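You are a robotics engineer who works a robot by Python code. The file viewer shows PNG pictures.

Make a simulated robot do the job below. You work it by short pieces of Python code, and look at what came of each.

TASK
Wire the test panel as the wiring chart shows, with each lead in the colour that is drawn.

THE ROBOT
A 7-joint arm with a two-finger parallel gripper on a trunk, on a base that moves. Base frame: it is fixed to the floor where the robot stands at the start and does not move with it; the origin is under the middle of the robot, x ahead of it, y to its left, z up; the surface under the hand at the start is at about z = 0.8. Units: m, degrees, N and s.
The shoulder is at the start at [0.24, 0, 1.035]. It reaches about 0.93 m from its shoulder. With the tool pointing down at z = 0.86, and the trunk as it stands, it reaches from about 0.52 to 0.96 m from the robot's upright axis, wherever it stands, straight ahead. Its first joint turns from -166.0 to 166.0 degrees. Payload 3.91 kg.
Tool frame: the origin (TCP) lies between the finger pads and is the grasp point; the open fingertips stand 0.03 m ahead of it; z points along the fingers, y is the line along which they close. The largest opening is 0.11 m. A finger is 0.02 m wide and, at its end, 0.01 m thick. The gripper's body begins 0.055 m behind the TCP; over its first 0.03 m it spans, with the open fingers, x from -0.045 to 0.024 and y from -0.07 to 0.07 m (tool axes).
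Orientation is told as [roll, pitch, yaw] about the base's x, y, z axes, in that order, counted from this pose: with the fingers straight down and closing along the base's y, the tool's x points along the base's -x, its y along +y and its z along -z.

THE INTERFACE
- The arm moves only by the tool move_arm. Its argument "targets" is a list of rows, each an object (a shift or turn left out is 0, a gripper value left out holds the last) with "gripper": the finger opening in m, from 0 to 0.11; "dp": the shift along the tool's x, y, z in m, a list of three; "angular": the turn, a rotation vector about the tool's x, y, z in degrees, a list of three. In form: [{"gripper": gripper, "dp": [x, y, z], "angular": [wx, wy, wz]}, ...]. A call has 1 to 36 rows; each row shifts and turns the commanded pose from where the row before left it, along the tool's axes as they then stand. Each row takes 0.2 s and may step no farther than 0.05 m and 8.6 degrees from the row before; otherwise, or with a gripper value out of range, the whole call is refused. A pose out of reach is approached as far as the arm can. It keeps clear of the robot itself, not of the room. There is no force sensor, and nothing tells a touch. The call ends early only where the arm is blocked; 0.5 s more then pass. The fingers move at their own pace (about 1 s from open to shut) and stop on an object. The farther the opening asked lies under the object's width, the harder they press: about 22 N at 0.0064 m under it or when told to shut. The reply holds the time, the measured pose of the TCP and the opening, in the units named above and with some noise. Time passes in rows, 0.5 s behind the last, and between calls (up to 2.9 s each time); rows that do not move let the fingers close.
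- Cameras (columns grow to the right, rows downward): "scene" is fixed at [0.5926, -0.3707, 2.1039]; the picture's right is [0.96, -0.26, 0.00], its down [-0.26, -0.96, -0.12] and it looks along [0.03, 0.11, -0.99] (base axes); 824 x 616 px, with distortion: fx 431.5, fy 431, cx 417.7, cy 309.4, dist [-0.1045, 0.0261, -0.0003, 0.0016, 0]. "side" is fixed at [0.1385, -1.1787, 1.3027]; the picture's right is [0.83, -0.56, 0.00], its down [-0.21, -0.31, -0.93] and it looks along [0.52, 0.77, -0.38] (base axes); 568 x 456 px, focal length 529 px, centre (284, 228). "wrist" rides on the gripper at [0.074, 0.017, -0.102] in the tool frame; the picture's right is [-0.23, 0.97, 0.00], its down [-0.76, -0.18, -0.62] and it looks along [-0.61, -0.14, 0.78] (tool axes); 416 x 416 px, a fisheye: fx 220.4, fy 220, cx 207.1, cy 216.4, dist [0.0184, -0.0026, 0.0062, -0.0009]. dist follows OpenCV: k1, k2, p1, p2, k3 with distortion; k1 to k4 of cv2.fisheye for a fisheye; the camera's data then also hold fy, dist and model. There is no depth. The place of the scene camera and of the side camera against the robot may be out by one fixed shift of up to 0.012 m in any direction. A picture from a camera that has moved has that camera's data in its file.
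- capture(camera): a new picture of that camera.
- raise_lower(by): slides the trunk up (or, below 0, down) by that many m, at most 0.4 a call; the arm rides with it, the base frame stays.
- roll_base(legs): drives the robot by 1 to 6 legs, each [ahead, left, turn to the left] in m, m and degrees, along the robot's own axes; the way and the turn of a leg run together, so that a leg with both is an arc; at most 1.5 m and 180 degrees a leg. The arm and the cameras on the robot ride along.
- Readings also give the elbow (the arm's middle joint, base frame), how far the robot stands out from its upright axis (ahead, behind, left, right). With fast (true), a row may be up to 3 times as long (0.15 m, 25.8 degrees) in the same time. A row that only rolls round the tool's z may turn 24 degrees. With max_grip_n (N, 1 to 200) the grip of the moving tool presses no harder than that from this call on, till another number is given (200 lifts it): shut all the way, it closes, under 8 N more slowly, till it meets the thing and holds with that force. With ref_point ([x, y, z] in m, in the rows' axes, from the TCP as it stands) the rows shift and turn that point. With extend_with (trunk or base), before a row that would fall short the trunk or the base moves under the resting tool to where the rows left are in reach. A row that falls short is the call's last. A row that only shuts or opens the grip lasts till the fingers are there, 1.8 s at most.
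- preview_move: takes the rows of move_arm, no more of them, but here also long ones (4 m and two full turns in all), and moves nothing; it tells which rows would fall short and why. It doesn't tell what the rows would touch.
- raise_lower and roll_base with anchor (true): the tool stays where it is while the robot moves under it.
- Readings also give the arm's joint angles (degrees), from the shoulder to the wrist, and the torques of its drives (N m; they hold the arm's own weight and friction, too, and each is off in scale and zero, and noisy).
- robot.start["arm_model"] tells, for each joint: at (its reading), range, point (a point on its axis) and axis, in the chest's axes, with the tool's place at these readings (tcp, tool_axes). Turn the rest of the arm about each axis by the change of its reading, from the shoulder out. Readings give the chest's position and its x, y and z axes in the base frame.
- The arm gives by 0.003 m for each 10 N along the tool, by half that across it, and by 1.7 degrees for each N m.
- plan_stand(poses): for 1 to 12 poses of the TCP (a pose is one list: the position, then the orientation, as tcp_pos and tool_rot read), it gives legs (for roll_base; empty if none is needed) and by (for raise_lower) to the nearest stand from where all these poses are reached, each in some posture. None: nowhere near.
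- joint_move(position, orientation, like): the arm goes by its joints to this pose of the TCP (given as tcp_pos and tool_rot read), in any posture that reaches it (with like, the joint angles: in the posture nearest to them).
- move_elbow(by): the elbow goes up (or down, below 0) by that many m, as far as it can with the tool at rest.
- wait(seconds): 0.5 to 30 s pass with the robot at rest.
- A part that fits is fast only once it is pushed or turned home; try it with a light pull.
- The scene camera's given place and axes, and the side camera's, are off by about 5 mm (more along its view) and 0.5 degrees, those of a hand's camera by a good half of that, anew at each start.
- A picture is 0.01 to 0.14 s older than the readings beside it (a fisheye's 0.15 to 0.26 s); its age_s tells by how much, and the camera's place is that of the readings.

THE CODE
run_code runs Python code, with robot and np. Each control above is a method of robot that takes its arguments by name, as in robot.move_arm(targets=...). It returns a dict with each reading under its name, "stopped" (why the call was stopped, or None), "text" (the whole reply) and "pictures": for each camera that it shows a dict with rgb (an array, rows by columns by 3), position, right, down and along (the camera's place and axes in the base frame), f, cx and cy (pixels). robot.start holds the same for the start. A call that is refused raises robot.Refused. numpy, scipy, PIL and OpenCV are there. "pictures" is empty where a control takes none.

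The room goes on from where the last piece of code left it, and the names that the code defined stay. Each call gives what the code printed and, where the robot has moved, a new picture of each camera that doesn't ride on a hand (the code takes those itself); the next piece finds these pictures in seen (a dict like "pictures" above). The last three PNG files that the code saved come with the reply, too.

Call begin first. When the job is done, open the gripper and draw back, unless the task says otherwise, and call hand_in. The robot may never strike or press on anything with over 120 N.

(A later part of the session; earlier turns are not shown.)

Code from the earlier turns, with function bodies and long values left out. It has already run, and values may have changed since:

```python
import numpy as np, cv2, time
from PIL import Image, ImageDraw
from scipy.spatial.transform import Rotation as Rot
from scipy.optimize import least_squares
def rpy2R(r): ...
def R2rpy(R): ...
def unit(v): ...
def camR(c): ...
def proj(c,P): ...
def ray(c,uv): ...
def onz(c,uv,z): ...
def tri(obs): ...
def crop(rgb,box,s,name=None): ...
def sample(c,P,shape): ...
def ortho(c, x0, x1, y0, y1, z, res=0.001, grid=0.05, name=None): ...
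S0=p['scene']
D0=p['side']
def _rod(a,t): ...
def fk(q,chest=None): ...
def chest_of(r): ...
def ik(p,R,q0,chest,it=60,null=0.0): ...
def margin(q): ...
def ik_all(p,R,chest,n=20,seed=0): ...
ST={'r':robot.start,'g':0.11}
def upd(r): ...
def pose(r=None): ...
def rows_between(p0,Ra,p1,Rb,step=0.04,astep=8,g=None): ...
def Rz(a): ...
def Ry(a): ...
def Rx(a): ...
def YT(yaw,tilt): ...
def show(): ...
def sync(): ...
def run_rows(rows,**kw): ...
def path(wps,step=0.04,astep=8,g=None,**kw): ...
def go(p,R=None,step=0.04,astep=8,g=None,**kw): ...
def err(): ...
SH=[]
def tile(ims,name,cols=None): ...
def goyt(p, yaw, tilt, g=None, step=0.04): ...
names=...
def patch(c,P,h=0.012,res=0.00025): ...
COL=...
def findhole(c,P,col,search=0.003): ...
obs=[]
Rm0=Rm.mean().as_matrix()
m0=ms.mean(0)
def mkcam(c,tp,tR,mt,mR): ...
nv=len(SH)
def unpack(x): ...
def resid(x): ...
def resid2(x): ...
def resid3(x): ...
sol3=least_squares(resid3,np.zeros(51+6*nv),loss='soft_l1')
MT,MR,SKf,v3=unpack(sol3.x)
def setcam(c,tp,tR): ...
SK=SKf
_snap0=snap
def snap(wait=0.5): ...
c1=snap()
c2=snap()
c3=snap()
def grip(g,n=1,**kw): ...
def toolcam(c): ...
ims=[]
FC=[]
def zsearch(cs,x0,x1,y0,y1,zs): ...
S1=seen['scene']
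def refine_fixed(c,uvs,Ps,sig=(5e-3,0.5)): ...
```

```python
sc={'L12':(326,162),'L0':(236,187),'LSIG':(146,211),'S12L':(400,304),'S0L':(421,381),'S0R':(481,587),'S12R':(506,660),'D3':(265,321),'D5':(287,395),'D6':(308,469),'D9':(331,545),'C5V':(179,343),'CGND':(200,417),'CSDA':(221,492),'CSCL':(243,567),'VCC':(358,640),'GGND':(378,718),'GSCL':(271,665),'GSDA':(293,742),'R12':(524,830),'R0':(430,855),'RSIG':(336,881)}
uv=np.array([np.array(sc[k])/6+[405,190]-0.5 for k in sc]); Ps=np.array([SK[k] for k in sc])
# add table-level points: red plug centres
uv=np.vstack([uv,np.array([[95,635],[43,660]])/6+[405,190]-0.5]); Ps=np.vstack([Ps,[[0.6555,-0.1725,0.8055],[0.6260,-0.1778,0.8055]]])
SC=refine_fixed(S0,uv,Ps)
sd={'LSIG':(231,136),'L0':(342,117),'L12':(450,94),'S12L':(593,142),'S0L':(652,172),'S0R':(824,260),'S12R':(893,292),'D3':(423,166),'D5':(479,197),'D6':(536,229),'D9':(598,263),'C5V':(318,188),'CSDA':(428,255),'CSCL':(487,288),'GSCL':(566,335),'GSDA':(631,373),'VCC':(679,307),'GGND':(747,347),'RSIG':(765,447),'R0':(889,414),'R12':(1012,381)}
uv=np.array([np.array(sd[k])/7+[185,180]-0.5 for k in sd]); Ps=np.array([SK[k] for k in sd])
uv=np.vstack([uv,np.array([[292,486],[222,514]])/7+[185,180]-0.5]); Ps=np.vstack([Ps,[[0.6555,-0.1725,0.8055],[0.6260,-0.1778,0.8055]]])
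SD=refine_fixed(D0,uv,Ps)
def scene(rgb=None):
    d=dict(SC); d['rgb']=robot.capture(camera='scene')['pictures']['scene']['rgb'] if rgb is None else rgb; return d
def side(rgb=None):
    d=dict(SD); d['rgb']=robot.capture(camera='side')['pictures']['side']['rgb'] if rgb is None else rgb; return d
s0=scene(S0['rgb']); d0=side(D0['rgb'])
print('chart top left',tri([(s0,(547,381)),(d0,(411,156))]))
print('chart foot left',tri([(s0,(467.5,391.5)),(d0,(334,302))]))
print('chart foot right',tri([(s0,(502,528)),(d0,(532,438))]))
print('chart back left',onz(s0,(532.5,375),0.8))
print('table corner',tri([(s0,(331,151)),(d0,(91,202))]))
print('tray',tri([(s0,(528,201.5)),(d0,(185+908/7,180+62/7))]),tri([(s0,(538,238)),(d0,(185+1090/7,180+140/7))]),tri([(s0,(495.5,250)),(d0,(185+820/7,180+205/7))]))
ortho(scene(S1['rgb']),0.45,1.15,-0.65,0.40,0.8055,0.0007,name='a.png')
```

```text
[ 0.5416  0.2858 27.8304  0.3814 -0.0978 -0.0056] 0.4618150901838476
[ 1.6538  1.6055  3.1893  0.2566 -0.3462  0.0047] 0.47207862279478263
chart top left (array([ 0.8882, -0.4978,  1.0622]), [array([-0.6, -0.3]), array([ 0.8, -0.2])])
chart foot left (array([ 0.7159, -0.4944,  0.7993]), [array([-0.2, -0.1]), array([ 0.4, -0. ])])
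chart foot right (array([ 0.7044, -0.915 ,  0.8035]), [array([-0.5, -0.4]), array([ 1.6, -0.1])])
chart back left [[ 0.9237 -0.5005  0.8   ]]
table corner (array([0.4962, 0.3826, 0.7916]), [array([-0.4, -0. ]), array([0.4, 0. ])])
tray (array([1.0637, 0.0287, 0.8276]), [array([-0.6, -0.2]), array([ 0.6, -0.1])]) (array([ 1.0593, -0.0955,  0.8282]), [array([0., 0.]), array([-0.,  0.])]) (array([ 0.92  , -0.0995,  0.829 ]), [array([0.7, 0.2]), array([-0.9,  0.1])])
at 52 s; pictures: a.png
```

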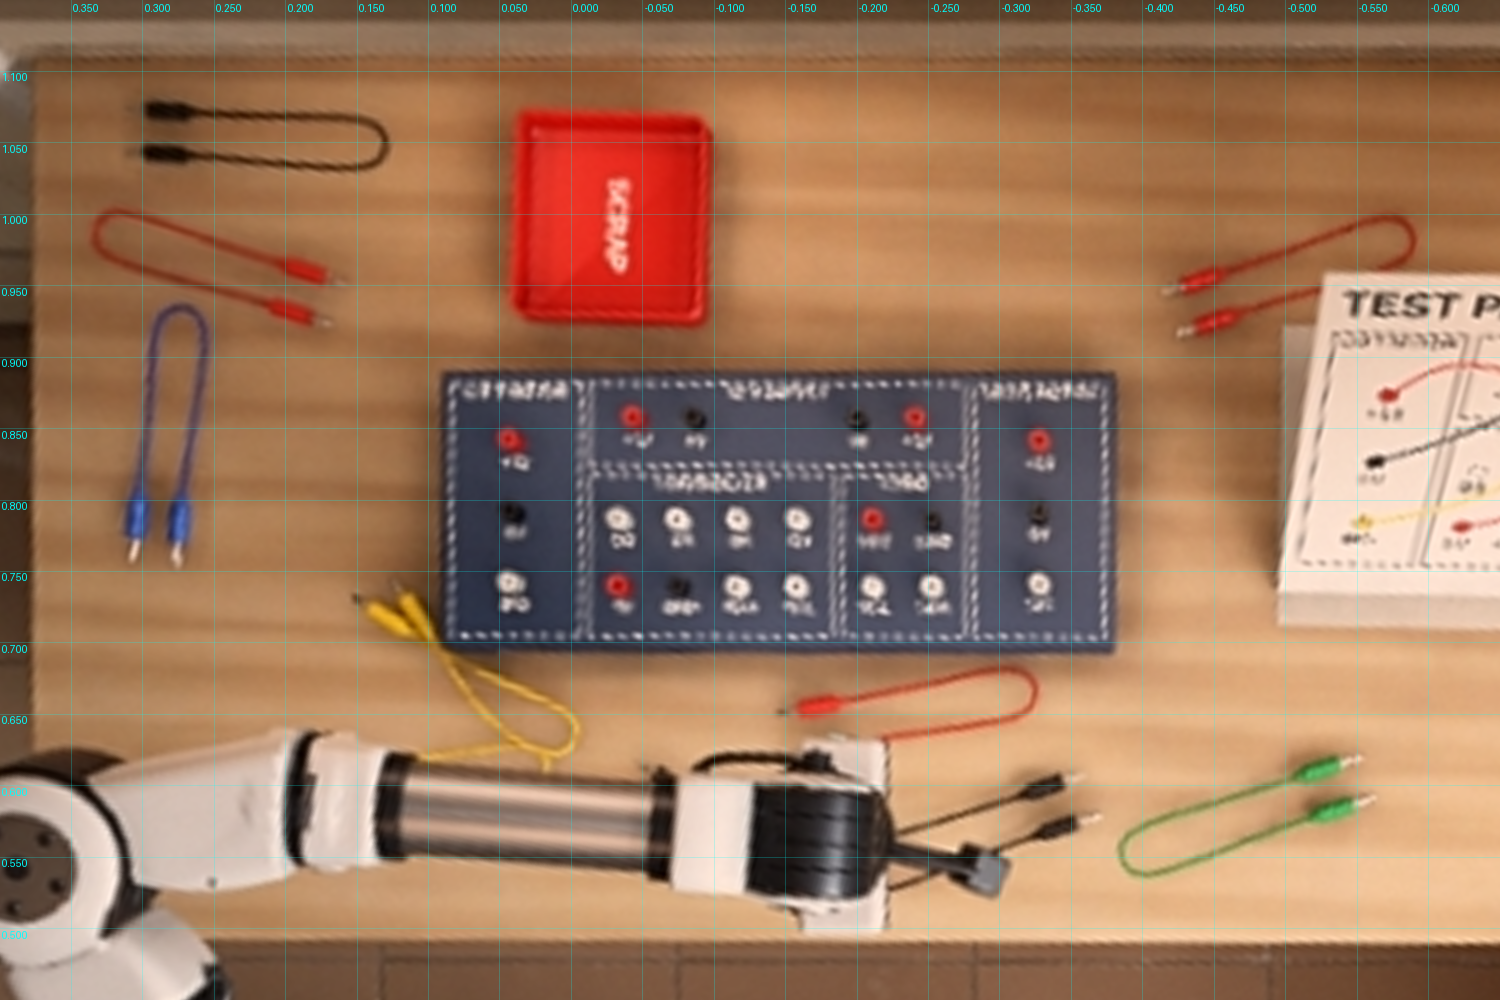

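```python
lib4 = r'''
ZT=0.800; ZS=0.8575; ZA=0.8055
def _box(x0,x1,y0,y1,z0,z1,s=0.008):
    g=[np.linspace(a,b,max(2,int(np.ceil((b-a)/s))+1)) for a,b in((x0,x1),(y0,y1),(z0,z1))]
    P=np.stack(np.meshgrid(*g,indexing='ij'),-1); m=np.zeros(P.shape[:3],bool); m[[0,-1]]=1;m[:,[0,-1]]=1;m[:,:,[0,-1]]=1
    return P[m]
def _cyl(r,z0,z1):
    return np.array([[r*np.cos(a),r*np.sin(a),z] for a in np.arange(0,6.28,0.3) for z in np.arange(z0,z1+1e-6,0.01)])
_camb=_box(-0.016,0.016,-0.016,0.016,-0.03,0.005)@MR.T+MT
HB={'body':_box(-0.045,0.024,-0.07,0.07,-0.11,-0.055),'neck':_cyl(0.045,-0.17,-0.11),'cam':_camb}
def fingers(w):
    a=np.vstack([_box(-.01,.01,w/2,w/2+.01,0,.03,0.004),_box(-.01,.01,w/2,w/2+.014,-.055,0,0.005)]); return np.vstack([a,a*[1,-1,1]])
def sd_box(P,lo,hi):
    d=np.maximum(np.array(lo)-P,P-np.array(hi)); return np.linalg.norm(np.maximum(d,0),axis=1)+np.minimum(d.max(1),0)
PLUGGED=set()
def env_sd(P,table=True):
    o={'panel':sd_box(P,[0.692,-0.38,0.7],[0.882,0.08,0.84]),'tray':sd_box(P,[0.918,-0.102,0.7],[1.066,0.042,0.831]),'wall':1.11-P[:,0]}
    if table: o['table']=sd_box(P,[0.49,-1.5,0.2],[1.11,0.385,0.8])
    b=sd_box(P,[0.705,-0.93,0.7],[0.925,-0.492,1.065]); n=unit([-(1.065-0.80),0,0.885-0.725]); o['chart']=np.maximum(b,(P-[0.725,0,0.80])@n)
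    S=np.array([SK[k] for k in names]); top=np.array([0.891 if k in PLUGGED else 0.858 for k in names])
    dr=np.linalg.norm(P[:,None,:2]-S[None,:,:2],axis=2)-0.0066; dz=P[:,None,2]-top[None]
    o['posts']=(np.hypot(np.maximum(dr,0),np.maximum(dz,0))+np.minimum(np.maximum(dr,dz),0)).min(1)
    return o
def hand_clear(p,R,w=0.02,fing=True):
    out={}
    parts=dict(HB)
    if fing: parts['fing']=fingers(w)
    for k,P in parts.items():
        o=env_sd(P@R.T+p,table=(k!='fing')); j=min(o,key=lambda a:o[a].min()); out[k]=(round(float(o[j].min()),3),j)
    return out
def arm_clear(q,chest):
    pts=fk(q,chest)[2]; P=[];r=[]
    for a,b,ra in((1,3,0.07),(3,4,0.06),(4,5,0.05)):
        for t in np.linspace(0,1,8): P.append(pts[a]*(1-t)+pts[b]*t); r.append(ra)
    P.append(pts[5]);r.append(0.06)
    o=env_sd(np.array(P)); r=np.array(r); j=min(o,key=lambda a:(o[a]-r).min()); return round(float((o[j]-r).min()),3),j
def chest_at(bx,by,hd=0,z=1.135): return (np.array([bx,by,z])+Rz(hd)@[0.14,0,0],Rz(hd))
def track(poses,q,chest,verbose=True):
    # follow a dense list of poses; returns worst error, joint margin, arm clearance
    we=0;wm=(999,0);wc=(9,''); qs=[]
    for p,R in poses:
        q,e=ik(p,R,q,chest,it=14,null=0.3); m=margin(q); qs.append(q)
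        we=max(we,e); wm=min(wm,(round(m.min(),1),int(m.argmin())+1)); wc=min(wc,arm_clear(q,chest))
    return round(we,4),wm,wc,qs
def yt_path(keys,ds=0.03,da=8):
    out=[]
    for (p0,y0,t0),(p1,y1,t1) in zip(keys[:-1],keys[1:]):
        p0=np.array(p0,float);p1=np.array(p1,float)
        n=int(max(1,np.ceil(np.hypot(y1-y0,t1-t0)/da),np.ceil(np.linalg.norm(p1-p0)/ds)))
        out+=[(p0+(p1-p0)*k/n,YT(y0+(y1-y0)*k/n,t0+(t1-t0)*k/n)) for k in range(1,n+1)]
    return out
def gpoint(a,depth=0.0048,ahead=0.0):
    # tool-frame point on the plug's axis (body centre) and the axis; a = tool elevation at the pick
    s,c=np.sin(np.radians(a)),np.cos(np.radians(a)); u=np.array([s,0,c]); up=np.array([c,0,-s])
    return np.array([-0.01,0,0.03])+up*depth+u*ahead,u
'''
open('lib4.py','w').write(lib4); exec(lib4)
d0_=side(D0['rgb'])
for uv in[(288,36),(449,46)]:
    D=ray(d0_,uv)[0]; print(d0_['position']+D*(1.12-d0_['position'][0])/D[0])
a=35; G,U=gpoint(a); print(G,U, YT(0,90-a)@U, YT(0,-a)@U)
def tcp_for(Pw,yaw,tilt,G=G): return np.array(Pw)-YT(yaw,tilt)@G
pk=tcp_for([0.932,0.196,ZA],75,55); print(pk,hand_clear(pk,YT(75,55)))
ins=tcp_for(SK['L12']*[1,1,0]+[0,0,ZS+0.013],0,-35); print(ins,hand_clear(ins,YT(0,-35)))
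ins2=tcp_for(SK['S12L']*[1,1,0]+[0,0,ZS+0.013],0,-35)
qc=np.array(ST['r']['joint angles']); pc=ST['cp']
for bx,by in[(0,0),(0.1,0),(0.05,0.15),(0.1,0.15),(0.1,0.3),(0.05,0.3)]:
    ch=chest_at(bx,by); p0=pc+[bx,by,0.05]
    keys=[(p0,90,0),(pk+[0,0,0.1],75,0),(pk+[0,0,0.1],75,55),(pk,75,55),(pk+[0,0,0.1],75,55),(ins+[0,0.05,0.08],40,0),(ins+[0,0,0.05],0,-35),(ins,0,-35),(ins2,0,-35)]
    e,m,c,qs=track(yt_path(keys),qc,ch); print(bx,by,e,m,c,np.round(qs[-1]))
```

```text
[1.12   0.2609 1.2512]
[ 1.12   -0.3643  1.2478]
[-0.0061  0.      0.0272] [0.5736 0.     0.8192] [-1.  0.  0.] [-0.  0. -1.]
[0.9369 0.2142 0.8261] {'body': (0.021, 'table'), 'neck': (0.053, 'table'), 'cam': (0.133, 'table'), 'fing': (0.114, 'panel')}
[0.8119 0.0272 0.8893] {'body': (0.064, 'posts'), 'neck': (0.097, 'posts'), 'cam': (0.066, 'posts'), 'fing': (0.007, 'posts')}
0 0 1.4854 (np.float64(0.0), 1) (0.07, 'chart') [164.  83.  99.   2.  97. 114. 172.]
0.1 0 0.0409 (np.float64(0.0), 6) (0.078, 'wall') [-55.  90. 103. 128. 133.  72.  97.]
0.05 0.15 0.0273 (np.float64(9.3), 6) (0.074, 'wall') [-27.  93. 104. 109. 128.  74.  89.]
0.1 0.15 0.0 (np.float64(18.4), 4) (0.07, 'wall') [-29.  94. 105. 118. 129.  78.  82.]
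0.1 0.3 0.0 (np.float64(22.8), 2) (0.07, 'wall') [ -4.  95. 105. 100. 123.  80.  77.]
0.05 0.3 0.0001 (np.float64(19.9), 4) (0.07, 'wall') [ -4.  93. 105.  91. 123.  76.  84.]
at 52 s; pictures: none, as the robot has not moved
```

```python
print('left wall foot',onz(s0,[(100,110),(300,48),(410,15)],0.0))
print('behind',onz(s0,[(17,388),(50,610)],0.8))
goyt([0.62,-0.1,1.02],90,0,g=0.03); ST['g']=0.03
r=upd(robot.roll_base(legs=[[0.09,0.25,0]])); print(r['text']); sync()
```

```text
left wall foot [[-0.7946  1.4776  0.    ]
 [ 0.411   1.5004  0.    ]
 [ 1.066   1.5386  0.    ]]
behind [[-0.7183 -0.1144  0.8   ]
 [-0.7392 -0.8288  0.8   ]]
clock: 56.2
tcp_pos: [0.7109, 0.1445, 1.0213]
tool_rot: [0.0, 0.1, 89.8]
width: 0.0301
joint angles: [-48.8, 104.7, 83.2, 123.6, 74.0, 87.4, 14.7]
joint torques: [0.14, 14.2, -8.94, -2.43, -0.06, 0.01, 0.01]
elbow: [0.5879, 0.4843, 1.2318]
trunk travel left (down, up): [-0.652, 0.031]
robot x, y, heading: [0.0879, 0.2473, -0.6]
stands out: [0.675, 0.34, 0.34, 0.34]
chest position: [0.2311, 0.2457, 1.1356]
chest axes: [[1.0, -0.0028, -0.0001], [0.0028, 1.0, -0.0003], [0.0001, 0.0003, 1.0]]
at 56 s; pictures: scene, side
```

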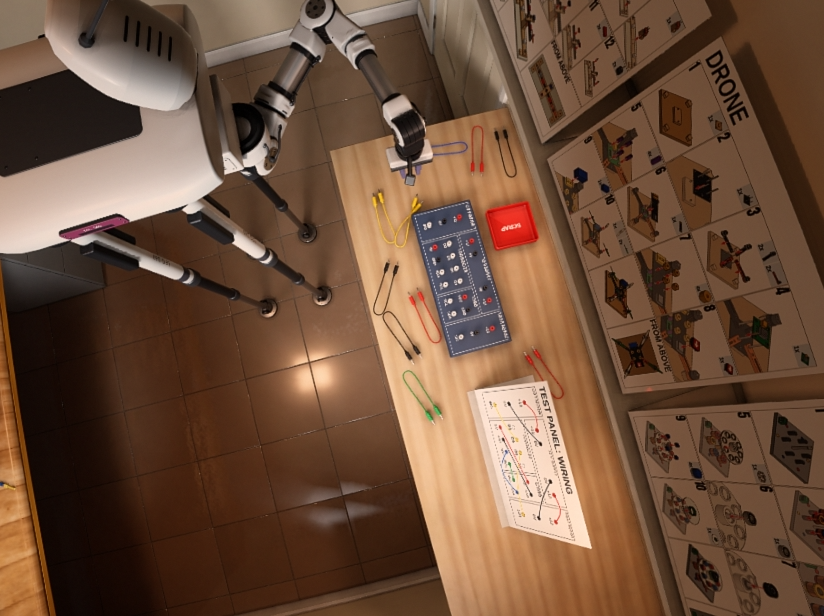

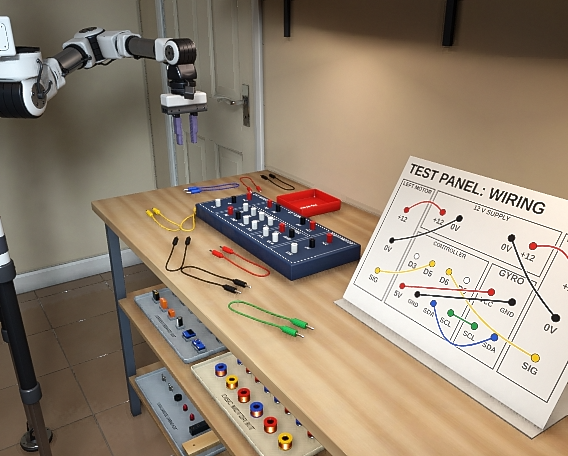

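```python
lib5 = r'''
from scipy.special import erf
PD={'r':0.0055,'h':0.013,'rel':0.020,'tip':0.029}
_an=np.arange(24)*2*np.pi/24
def _perp(u):
    a=np.cross(u,[0.3,0.5,0.81]); a/=np.linalg.norm(a); return a,np.cross(u,a)
def rings(C,u,sr):
    a,b=_perp(u); return np.vstack([C+u*s+r*(np.outer(np.cos(_an),a)+np.outer(np.sin(_an),b)) for s,r in sr])
def hull_of(uv):
    i=cv2.convexHull(uv.astype(np.float32),returnPoints=False)[:,0]; return uv[i]
def hull_sd(uv,px):
    H=hull_of(uv); E=np.roll(H,-1,0)-H; L=np.linalg.norm(E,axis=1); k=L>1e-3; H=H[k];N=np.stack([E[k,1],-E[k,0]],1)/L[k,None]
    N*=np.sign(((H-H.mean(0))*N).sum(1))[:,None]
    return (px@N.T-(H*N).sum(1)).max(1)
def plug_parts(C,u,D=PD):
    return [rings(C,u,[(-D['h'],D['r']),(D['h'],D['r'])]),rings(C,u,[(-D['rel'],0.0027),(-D['h'],0.0037)]),rings(C,u,[(-D['rel']-0.012,0.0016),(-D['rel'],0.0016)]),
            rings(C,u,[(D['h'],0.002),(D['tip']-0.002,0.002),(D['tip']-0.0006,0.0014),(D['tip'],0.0003)])]
def feat(rgb,col):
    f=rgb.astype(np.float32); R,G,B=f[...,0],f[...,1],f[...,2]; s=R+G+B+60
    return {'r':(R-G)/s,'y':(0.5*(R+G)-B)/s,'g':(G-R)/s,'b':(B-0.5*(R+G))/s,'k':-np.log(f.max(-1)+25)}[col]
def finger_sd(c,px,w=None):
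    w=c['w'] if w is None else w; tc=toolcam(c); out=[]
    for sg in(1,-1):
        for (t,z0,z1) in((0.010,0,0.03),(0.0145,-0.055,0.0)):
            P=np.array([[x,sg*y,z] for x in(-.01,.01) for y in(w/2,w/2+t) for z in np.linspace(z0,z1,3)])
            out.append(hull_sd(proj(tc,P),px))
    return np.min(out,0)
def plug_obs(c,C,u,col,band=5):
    pp=plug_parts(C,u); uv=proj(c,np.vstack(pp[:2])); lo=np.maximum(np.floor(uv.min(0))-band-2,0).astype(int); hi=np.minimum(np.ceil(uv.max(0))+band+2,415).astype(int)
    X,Y=np.meshgrid(np.arange(lo[0],hi[0]+1),np.arange(lo[1],hi[1]+1)); px=np.stack([X.ravel(),Y.ravel()],1).astype(float)
    sd=np.minimum(hull_sd(proj(c,pp[0]),px),hull_sd(proj(c,pp[1]),px)); F=feat(c['rgb'],col)[Y.ravel(),X.ravel()]
    ok=(sd<band)&(finger_sd(c,px)>1.5)&(hull_sd(proj(c,pp[3]),px)>(1.0))|((sd<-1)&(finger_sd(c,px)>1.5))
    fg=np.percentile(F[ok&(sd<-1)],65); bg=np.percentile(F[ok&(sd>1.5)],45)
    return px[ok],np.clip((F[ok]-bg)/(fg-bg),0,1)
def plug_res(c,C,u,ob,D=PD):
    px,al=ob; pp=plug_parts(C,u,D); sd=np.min([hull_sd(proj(c,p),px) for p in pp[:3]],0)
    return 0.5-0.5*erf(sd/1.1)-al
def hdv(h,el=0): return np.array([np.cos(np.radians(h))*np.cos(np.radians(el)),np.sin(np.radians(h))*np.cos(np.radians(el)),np.sin(np.radians(el))])
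def fit_plug(cs,C,h,col,el=0,free=False,passes=(9,6,4)):
    x=np.array([C[0]*1e3,C[1]*1e3,h,(C[2] if len(C)>2 else ZA)*1e3,el],float); n=5 if free else 3
    def un(y):
        y=np.r_[y,x[n:]]; return np.array([y[0],y[1],y[3]])*1e-3,hdv(y[2],y[4])
    for band in passes:
        obs=[plug_obs(c,*un(x[:n]),col,band) for c in cs]; x0=x[:n].copy()
        s=least_squares(lambda d:np.concatenate([plug_res(c,*un(x0+d-10),o) for c,o in zip(cs,obs)]),np.full(n,10.),diff_step=0.005,loss='soft_l1',f_scale=0.3,max_nfev=25,x_scale=1.0)
        x[:n]=x0+s.x-10
    C,u=un(x[:n]); return {'C':C,'u':u,'h':x[2],'el':x[4],'rms':float(np.sqrt((s.fun**2).mean())),'col':col}
def plug_view(c,C,u,half=40,s=6,extra=(),ctr=None):
    m=proj(c,C+u*0.005 if ctr is None else ctr)[0]; box=(int(m[0])-half,int(m[1])-half,int(m[0])+half,int(m[1])+half); im=crop(c['rgb'],box,s); d=ImageDraw.Draw(im)
    pp=plug_parts(C,u)
    for p in [pp[0],pp[3]]+list(extra):
        H=(hull_of(proj(c,p))+0.5-box[:2])*s; d.line([tuple(a) for a in H]+[tuple(H[0])],fill=(0,255,255),width=1)
    return im
def loc(c,keys=None,minel=0.35,search=0.003,verbose=True,apply=True):
    # refine the tool pose of a picture on the free sockets' holes
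    uv=[];Ps=[];ks=[]
    for k in keys or names:
        if k in PLUGGED: continue
        d=c['position']-SK[k]; px=proj(c,SK[k])
        if d[2]/np.linalg.norm(d)<minel or np.linalg.norm(d)>0.3 or np.hypot(*(px[0]-[207,216]))>215 or px.min()<8 or px.max()>408 or finger_sd(c,px)[0]<6: continue
        Q,s=findhole(c,SK[k],COL[k],search)
        if Q is not None and s>0.75: uv.append(proj(c,Q)[0]);Ps.append(SK[k]);ks.append(k)
    if len(ks)<2:
        if verbose: print('loc: too few',ks)
        return None
    uv=np.array(uv)
    def f(x): return c['tpa']+x[:3]*1e-3,Rot.from_rotvec(np.radians(x[3:])).as_matrix()@c['tRa']
    s=least_squares(lambda x:np.r_[((proj(mkcam(c,*f(x),MT,MR),Ps)-uv)/0.2).ravel(),x/[.5,.5,.6,.08,.08,.08]],np.zeros(6),loss='soft_l1')
    if apply: setcam(c,*f(s.x))
    if verbose: print('loc',len(ks),s.x.round(2),'rms px %.2f'%(s.fun[:-6].std()*0.2))
    return s.x
'''
open('lib5.py','w').write(lib5); exec(lib5)
t0=time.time()
f=fit_plug([c1,c2,c3],[0.6555,-0.1725],100,'r',free=True); print(f,time.time()-t0)
for c in (c1,c2,c3):
    ob=plug_obs(c,f['C'],f['u'],'r',4)
    s=least_squares(lambda y:plug_res(c,f['C']+np.r_[y[:2]-10,0]*1e-3,hdv(f['h']+y[2]-10),ob,dict(PD,r=y[3]*1e-3,h=y[4]*1e-3,rel=y[5]*1e-3)),[10,10,10,5.5,13,20],diff_step=0.005); print(s.x)
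ims=[plug_view(c,f['C'],f['u']) for c in (c1,c2,c3)]
goyt([0.83,0.07,0.97],75,0); c=snap(); loc(c,search=0.005)
goyt([0.945,0.24,0.90],75,0); ca=snap()
fa=fit_plug([ca],[0.932,0.196],-105,'r'); fb=fit_plug([ca],[0.961,0.186],-105,'r'); print(fa,fb)
tile(ims+[plug_view(ca,fa['C'],fa['u'])],'a.png')
```

```text
{'C': array([ 0.6557, -0.1729,  0.8083]), 'u': array([-0.1807,  0.9835, -0.0005]), 'h': np.float64(100.410111146003), 'el': np.float64(-0.027908379663333704), 'rms': 0.16578939156654224, 'col': 'r'} 2.9593350887298584
[ 9.8938 11.1647 10.1014  5.9676 12.7067 19.0532]
[ 9.9431  9.4442 10.0966  5.8429 12.6865 19.2269]
[10.103   9.5906 10.0167  5.7711 12.7845 19.3876]
loc 5 [ 0.3  -0.41  0.32 -0.03 -0.01 -0.01] rms px 0.07
{'C': array([0.9297, 0.1946, 0.8055]), 'u': array([-0.3104, -0.9506,  0.    ]), 'h': np.float64(-108.08527619854368), 'el': np.float64(0.0), 'rms': 0.07845634786587058, 'col': 'r'} {'C': array([0.9583, 0.1854, 0.8055]), 'u': array([-0.3064, -0.9519,  0.    ]), 'h': np.float64(-107.8423590641564), 'el': np.float64(0.0), 'rms': 0.07866670226133095, 'col': 'r'}
at 60 s; pictures: scene, side, a.png
```

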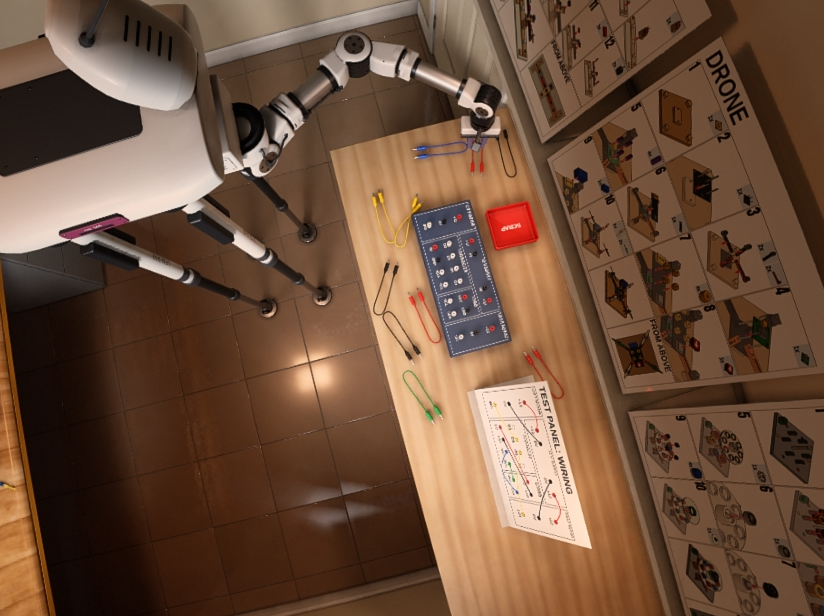

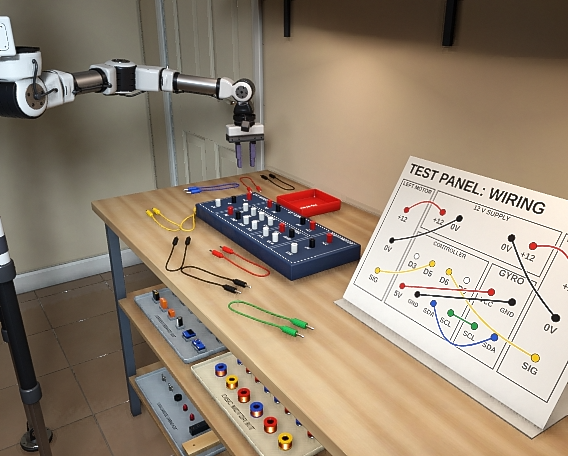

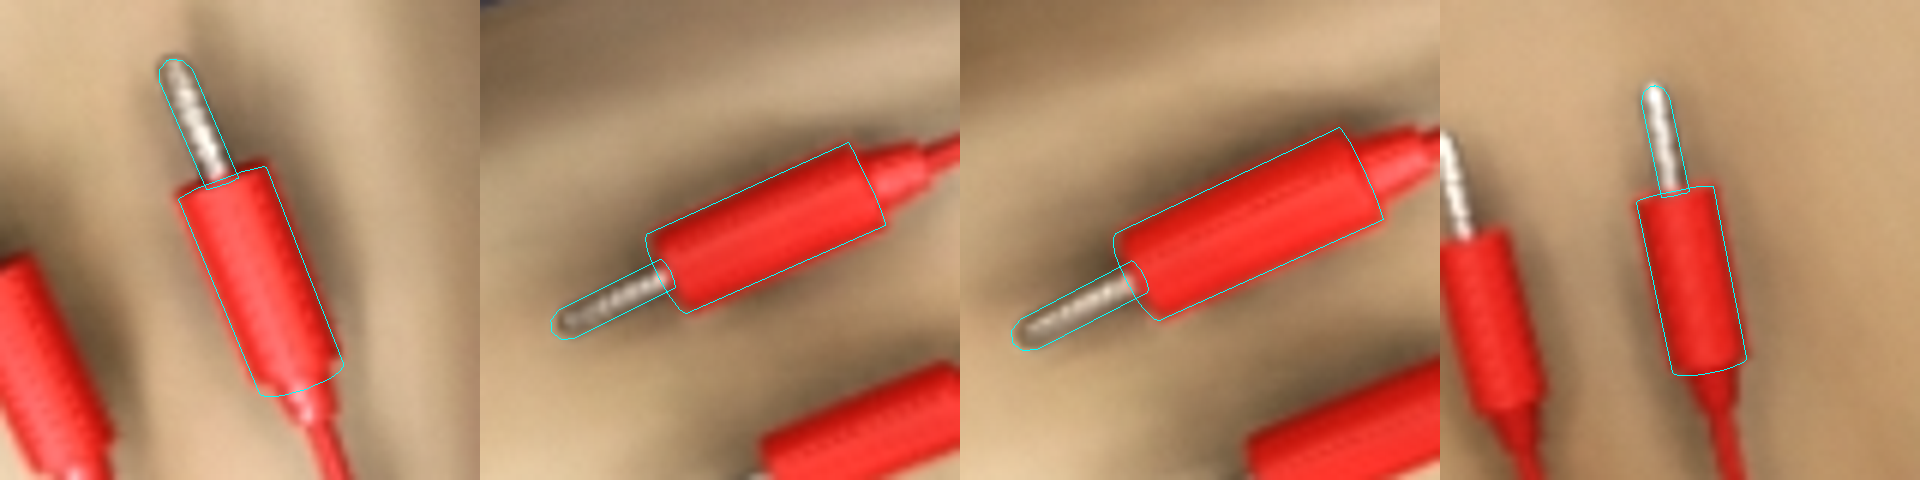

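```python
def preview(keys):
    ps=yt_path([(ST['cp'],)+tuple(ST['yt'])]+keys,ds=0.1,da=20)
    p0,Ra=ST['cp'],ST['cR']; rows=[]
    for p,R in ps: rows+=rows_between(p0,Ra,p,R,1,180); p0,Ra=p,R
    if len(rows)>36: print('preview too long',len(rows)); rows=rows[:36]
    return robot.preview_move(targets=rows)
def plan(keys,w=0.03,pv=True):
    ps=yt_path([(ST['cp'],)+tuple(ST['yt'])]+keys); r=ST['r']
    e,m,c,qs=track(ps,np.array(r['joint angles']),chest_of(r)); hc={}
    for p,R in ps:
        for k,v in hand_clear(p,R,w).items(): hc[k]=min(hc.get(k,(9,'')),v)
    print('ik',e,m,c,hc)
    if pv: print(preview(keys)['text'])
    return e,m,c,hc
def goks(keys,g=None,step=0.04):
    r=None
    for p,y,t in keys: r=goyt(p,y,t,g=g,step=step)
    return r
goyt([0.93,0.14,0.88],75,0); cb=snap()
yaw=72; pk=tcp_for(fa['C'],yaw,55)
keys=[(pk+[0,0,0.07],yaw,20),(pk+[0,0,0.04],yaw,55),(pk,yaw,55)]
plan(keys)
goks(keys[:2],g=0.024); cc=snap(); show(); print(err())
PD['r']=0.0058
fa=fit_plug([ca,cb,cc],fa['C'],-108,'r',free=True); fb=fit_plug([ca,cb,cc],fb['C'],-108,'r',free=True); print(fa,fb)
tile([plug_view(c,fa['C'],fa['u']) for c in (ca,cb,cc)]+[crop(cc['rgb'],(40,0,376,336),480/336)],'a.png')
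```

```text
ik 0.0 (np.float64(24.8), 6) (0.063, 'wall') {'body': (0.021, 'table'), 'neck': (0.053, 'table'), 'cam': (0.133, 'table'), 'fing': (0.083, 'panel')}
every row is in reach
t 64.7 p [0.9347 0.2111 0.8661] rot [-0.5, 55.2, 71.8] w 0.0238 q [-35.9, 71.1, 79.9, 49.4, 55.9, 91.2, 97.2] elb [0.6272, 0.4184, 1.0267] chest [0.2311, 0.2458, 1.1356]
(array([-0.8, -1.4,  0. ]), array([-0.28, -0.21,  0.21]))
Traceback (most recent call last):
  File "code16", line 26, in <module>
    fa=fit_plug([ca,cb,cc],fa['C'],-108,'r',free=True); fb=fit_plug([ca,cb,cc],fb['C'],-108,'r',free=True); print(fa,fb)
                                                           ~~~~~~~~^^^^^^^^^^^^^^^^^^^^^^^^^^^^^^^^^^^^^^^
IndexError: index -1 is out of bounds for axis 0 with size 0
at 65 s; pictures: scene, side
```

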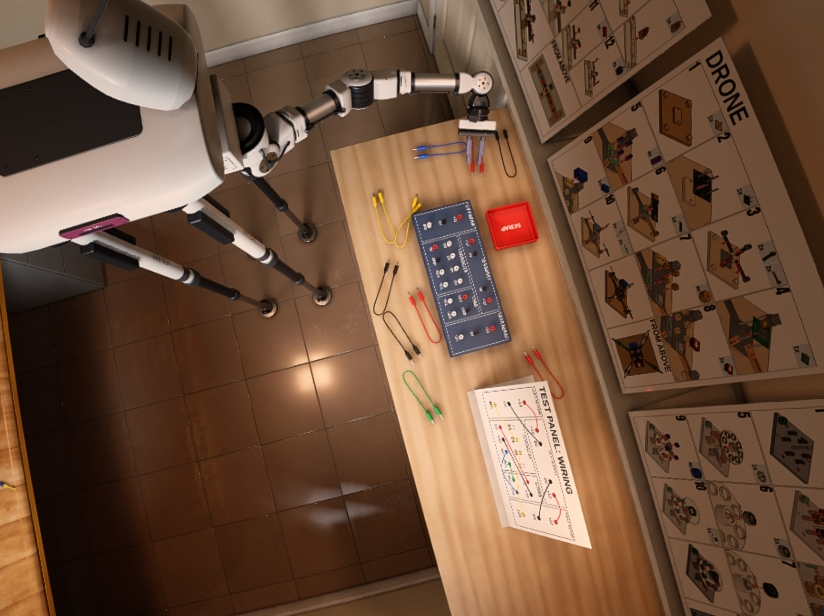

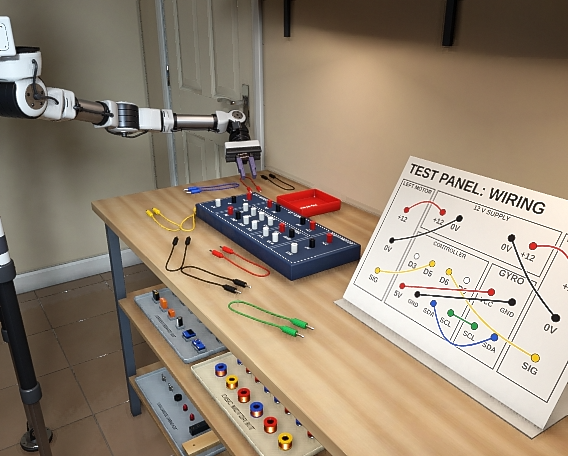

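```python
print(fa)
tile([plug_view(c,fa['C'],fa['u']) for c in (ca,cb,cc)]+[crop(cc['rgb'],(40,0,376,336),480/336)],'a.png')
```

```text
{'C': array([0.9299, 0.1947, 0.8055]), 'u': array([-0.3136, -0.9493,  0.0231]), 'h': np.float64(-108.2811009780369), 'el': np.float64(1.3241842867406497), 'rms': 0.11077001817373236, 'col': 'r'}
at 65 s; pictures: a.png
```

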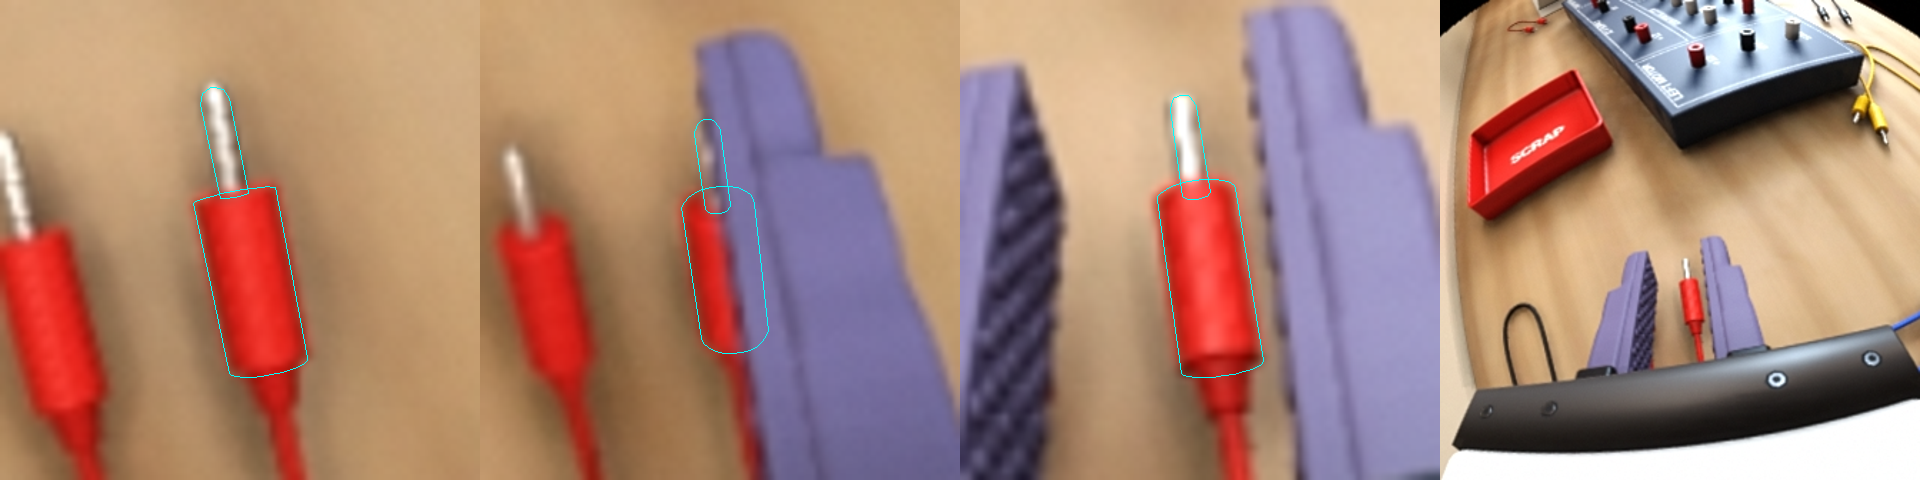

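```python
def aerr(c,p,R):
    return (c['P']-p),Rot.from_matrix(c['R']@R.T).as_rotvec()
def intool(c,f): return c['R'].T@(f['C']-c['P']),c['R'].T@f['u']
yaw=fa['h']+180; R=YT(yaw,55); pk=tcp_for(fa['C'],yaw,55); ST['yt']=(yaw,55)
go(pk+[0,0,0.008],R,step=0.015,g=0.021); c=snap()
f=fit_plug([c],fa['C'],fa['h'],'r',passes=(5,4)); print(f); e=aerr(c,pk+[0,0,0.008],R); print(e[0]*1e3,np.degrees(e[1]),ST['r']['joint torques'])
tgt=tcp_for(f['C'],yaw,55)
go(ST['cp']+(tgt-c['P']),R,step=0.004); c=snap(); e=aerr(c,tgt,R); print(e[0]*1e3,np.degrees(e[1]),ST['r']['joint torques'])
f=fit_plug([c],f['C'],f['h'],'r',passes=(5,4)); print(f,intool(c,f),G,U)
print('corner z',(c['P']+c['R']@[-0.01,0,0.03])[2])
tile([plug_view(c,f['C'],f['u']),crop(c['rgb'],(40,0,376,336),480/336)],'a.png')
```

```text
{'C': array([0.9298, 0.1951, 0.8055]), 'u': array([-0.3126, -0.9499,  0.    ]), 'h': np.float64(-108.21482301782493), 'el': np.float64(0.0), 'rms': 0.16700223331029612, 'col': 'r'}
[-1.367  -0.5523 -1.51  ] [-0.0982  0.2306 -0.1981] [0.16, 22.96, -6.98, 2.32, -0.98, 0.23, -0.02]
[ 0.0144 -0.6557  0.9137] [-0.1191  0.244  -0.1549] [0.22, 22.88, -6.89, 2.6, -0.97, 0.21, 0.02]
{'C': array([0.9299, 0.1946, 0.8055]), 'u': array([-0.3086, -0.9512,  0.    ]), 'h': np.float64(-107.97238551790691), 'el': np.float64(0.0), 'rms': 0.17312005987003168, 'col': 'r'} (array([-0.007 , -0.0002,  0.0276]), array([ 0.5709, -0.0081,  0.821 ])) [-0.0061  0.      0.0272] [0.5736 0.     0.8192]
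corner z 0.8016653137559697
at 68 s; pictures: scene, side, a.png
```

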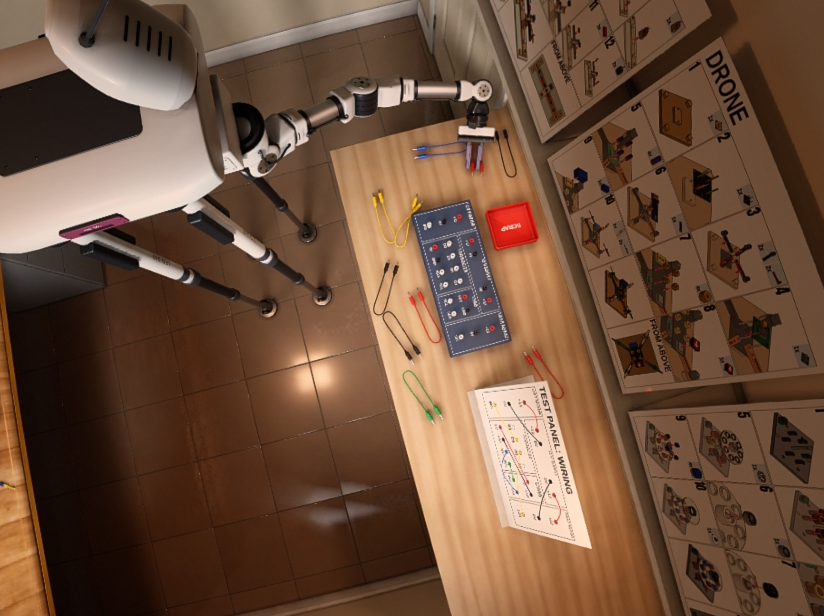

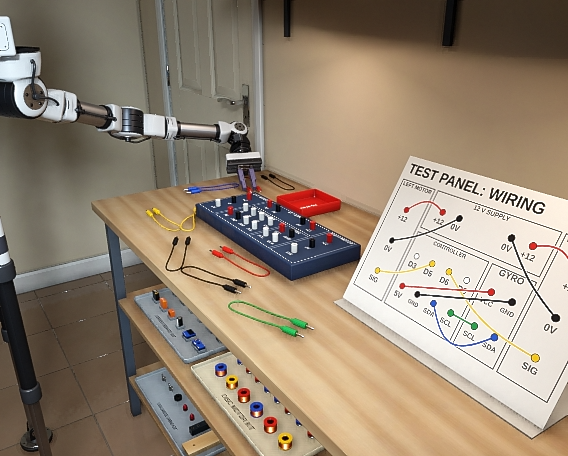

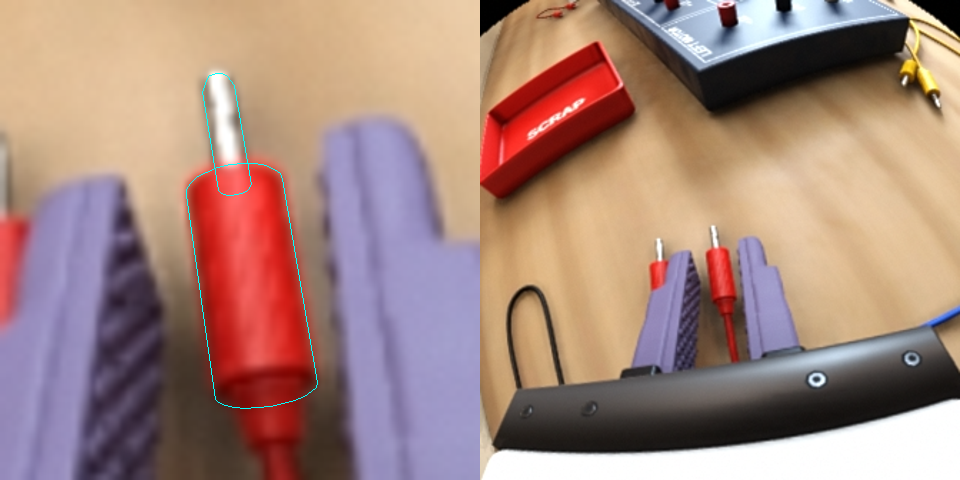

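```python
go(ST['cp']+[0,0,-0.0013]); c_pre=snap(); print((c_pre['P']+c_pre['R']@[-0.01,0,0.03])[2],ST['r']['joint torques'])
f=fit_plug([c_pre],f['C'],f['h'],'r',passes=(4,)); print(intool(c_pre,f))
grip(0.0); c_g=snap(); print(c_g['w'],ST['r']['joint torques'])
fg_=fit_plug([c_g],f['C'],f['h'],'r',passes=(4,)); Ct,ut=intool(c_g,fg_); print(Ct,ut)
go(ST['cp']+[0,0,0.04],step=0.015); c_l=snap(); print(c_l['w'])
def hview(c,Ct,ut,**k): return plug_view(c,c['P']+c['R']@Ct,c['R']@ut,**k)
tile([hview(x,Ct,ut) for x in (c_pre,c_g,c_l)],'a.png')
```

```text
0.7999720756692557 [0.1, 21.9, -6.35, 2.48, -0.78, 0.23, 0.03]
(array([-0.0055, -0.0001,  0.0267]), array([ 0.5704, -0.0094,  0.8213]))
0.0103 [0.27, 22.76, -6.8, 2.44, -0.93, 0.21, 0.02]
[-0.0058 -0.0025  0.0263] [ 0.5678 -0.0973  0.8174]
0.0107
at 72 s; pictures: scene, side, a.png
```

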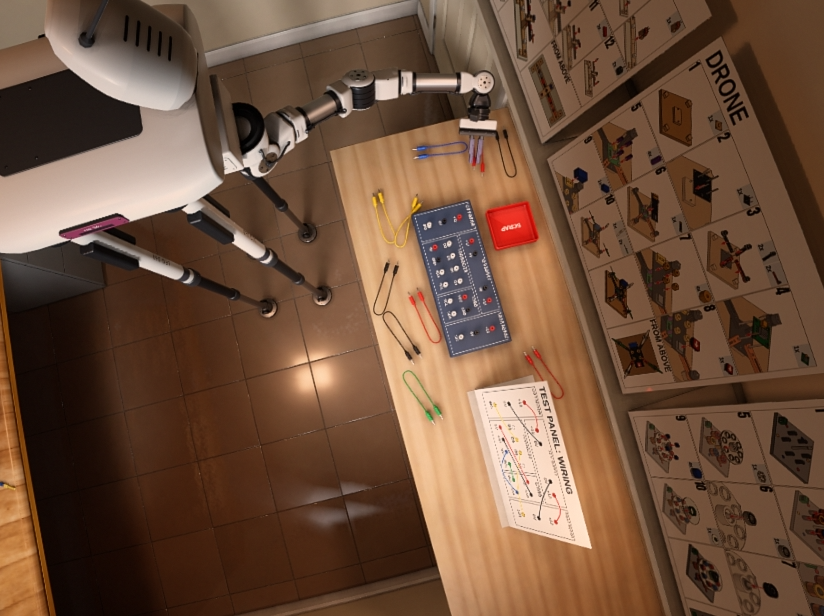

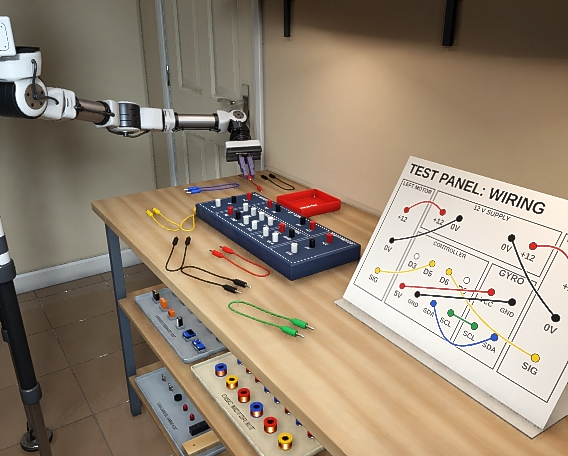

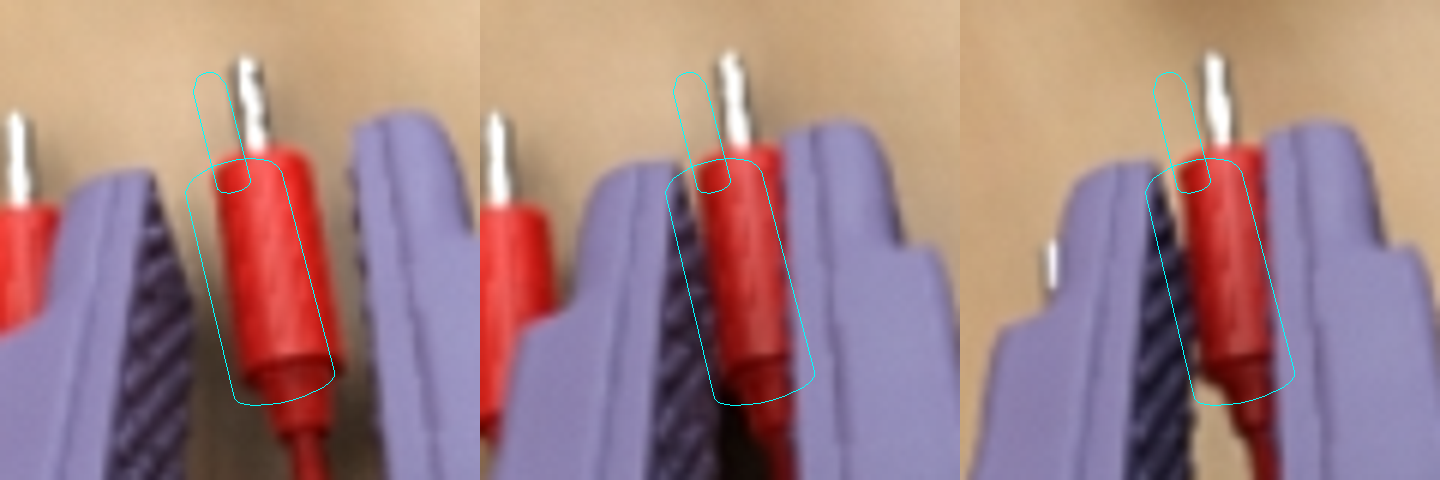

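```python
Ct,ut=intool(c_pre,f); Ct[1]=0; ut[1]=0; ut=unit(ut); H={'C':Ct,'u':ut,'ref':c_g,'col':'r'}
def a_of(H): return np.degrees(np.arctan2(H['u'][0],H['u'][2]))
def ins_pose(k,yaw,h):
    # TCP pose with the pin's tip h above the socket's mouth
    R=YT(yaw,-a_of(H)); tip=H['C']+H['u']*PD['tip']
    return np.array([SK[k][0],SK[k][1],ZS+h])-R@tip,R
a=a_of(H); print(a)
p1,R1=ins_pose('L12',60,0.03)
keys=[(ST['cp']+[-0.02,-0.03,0.05],72,30),(p1+[0.03,0.05,0.02],66,-10),(p1,60,-a)]
plan(keys,w=0.011)
goks(keys,step=0.02); c=snap(); loc(c); show()
tile([hview(c,Ct,ut),hview(c_g,Ct,ut),crop(c['rgb'],(40,0,376,336),480/336)],'a.png')
def looks(sbox=(380,110,580,330),dbox=(130,120,400,330),name='b.png'):
    s=scene();d=side(); a=crop(s['rgb'],sbox,700/(sbox[3]-sbox[1])); b=crop(d['rgb'],dbox,700/(dbox[3]-dbox[1]))
    o=Image.new('RGB',(a.width+b.width,700)); o.paste(a,(0,0)); o.paste(b,(a.width,0)); o.save(name)
looks()
```

```text
34.77919924307624
ik 0.0 (np.float64(16.0), 6) (0.07, 'wall') {'body': (0.076, 'wall'), 'neck': (0.094, 'wall'), 'cam': (0.101, 'posts'), 'fing': (0.047, 'posts')}
every row is in reach
loc 5 [-0.48 -0.78 -0.49  0.01  0.    0.01] rms px 0.10
t 77.6 p [0.8218 0.0085 0.9359] rot [-0.3, -34.6, 60.3] w 0.0107 q [-4.9, 104.6, 109.6, 92.2, 95.9, 98.6, 35.3] elb [0.683, 0.2439, 1.2162] chest [0.2312, 0.2458, 1.1356]
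at 78 s; pictures: scene, side, a.png, b.png
```

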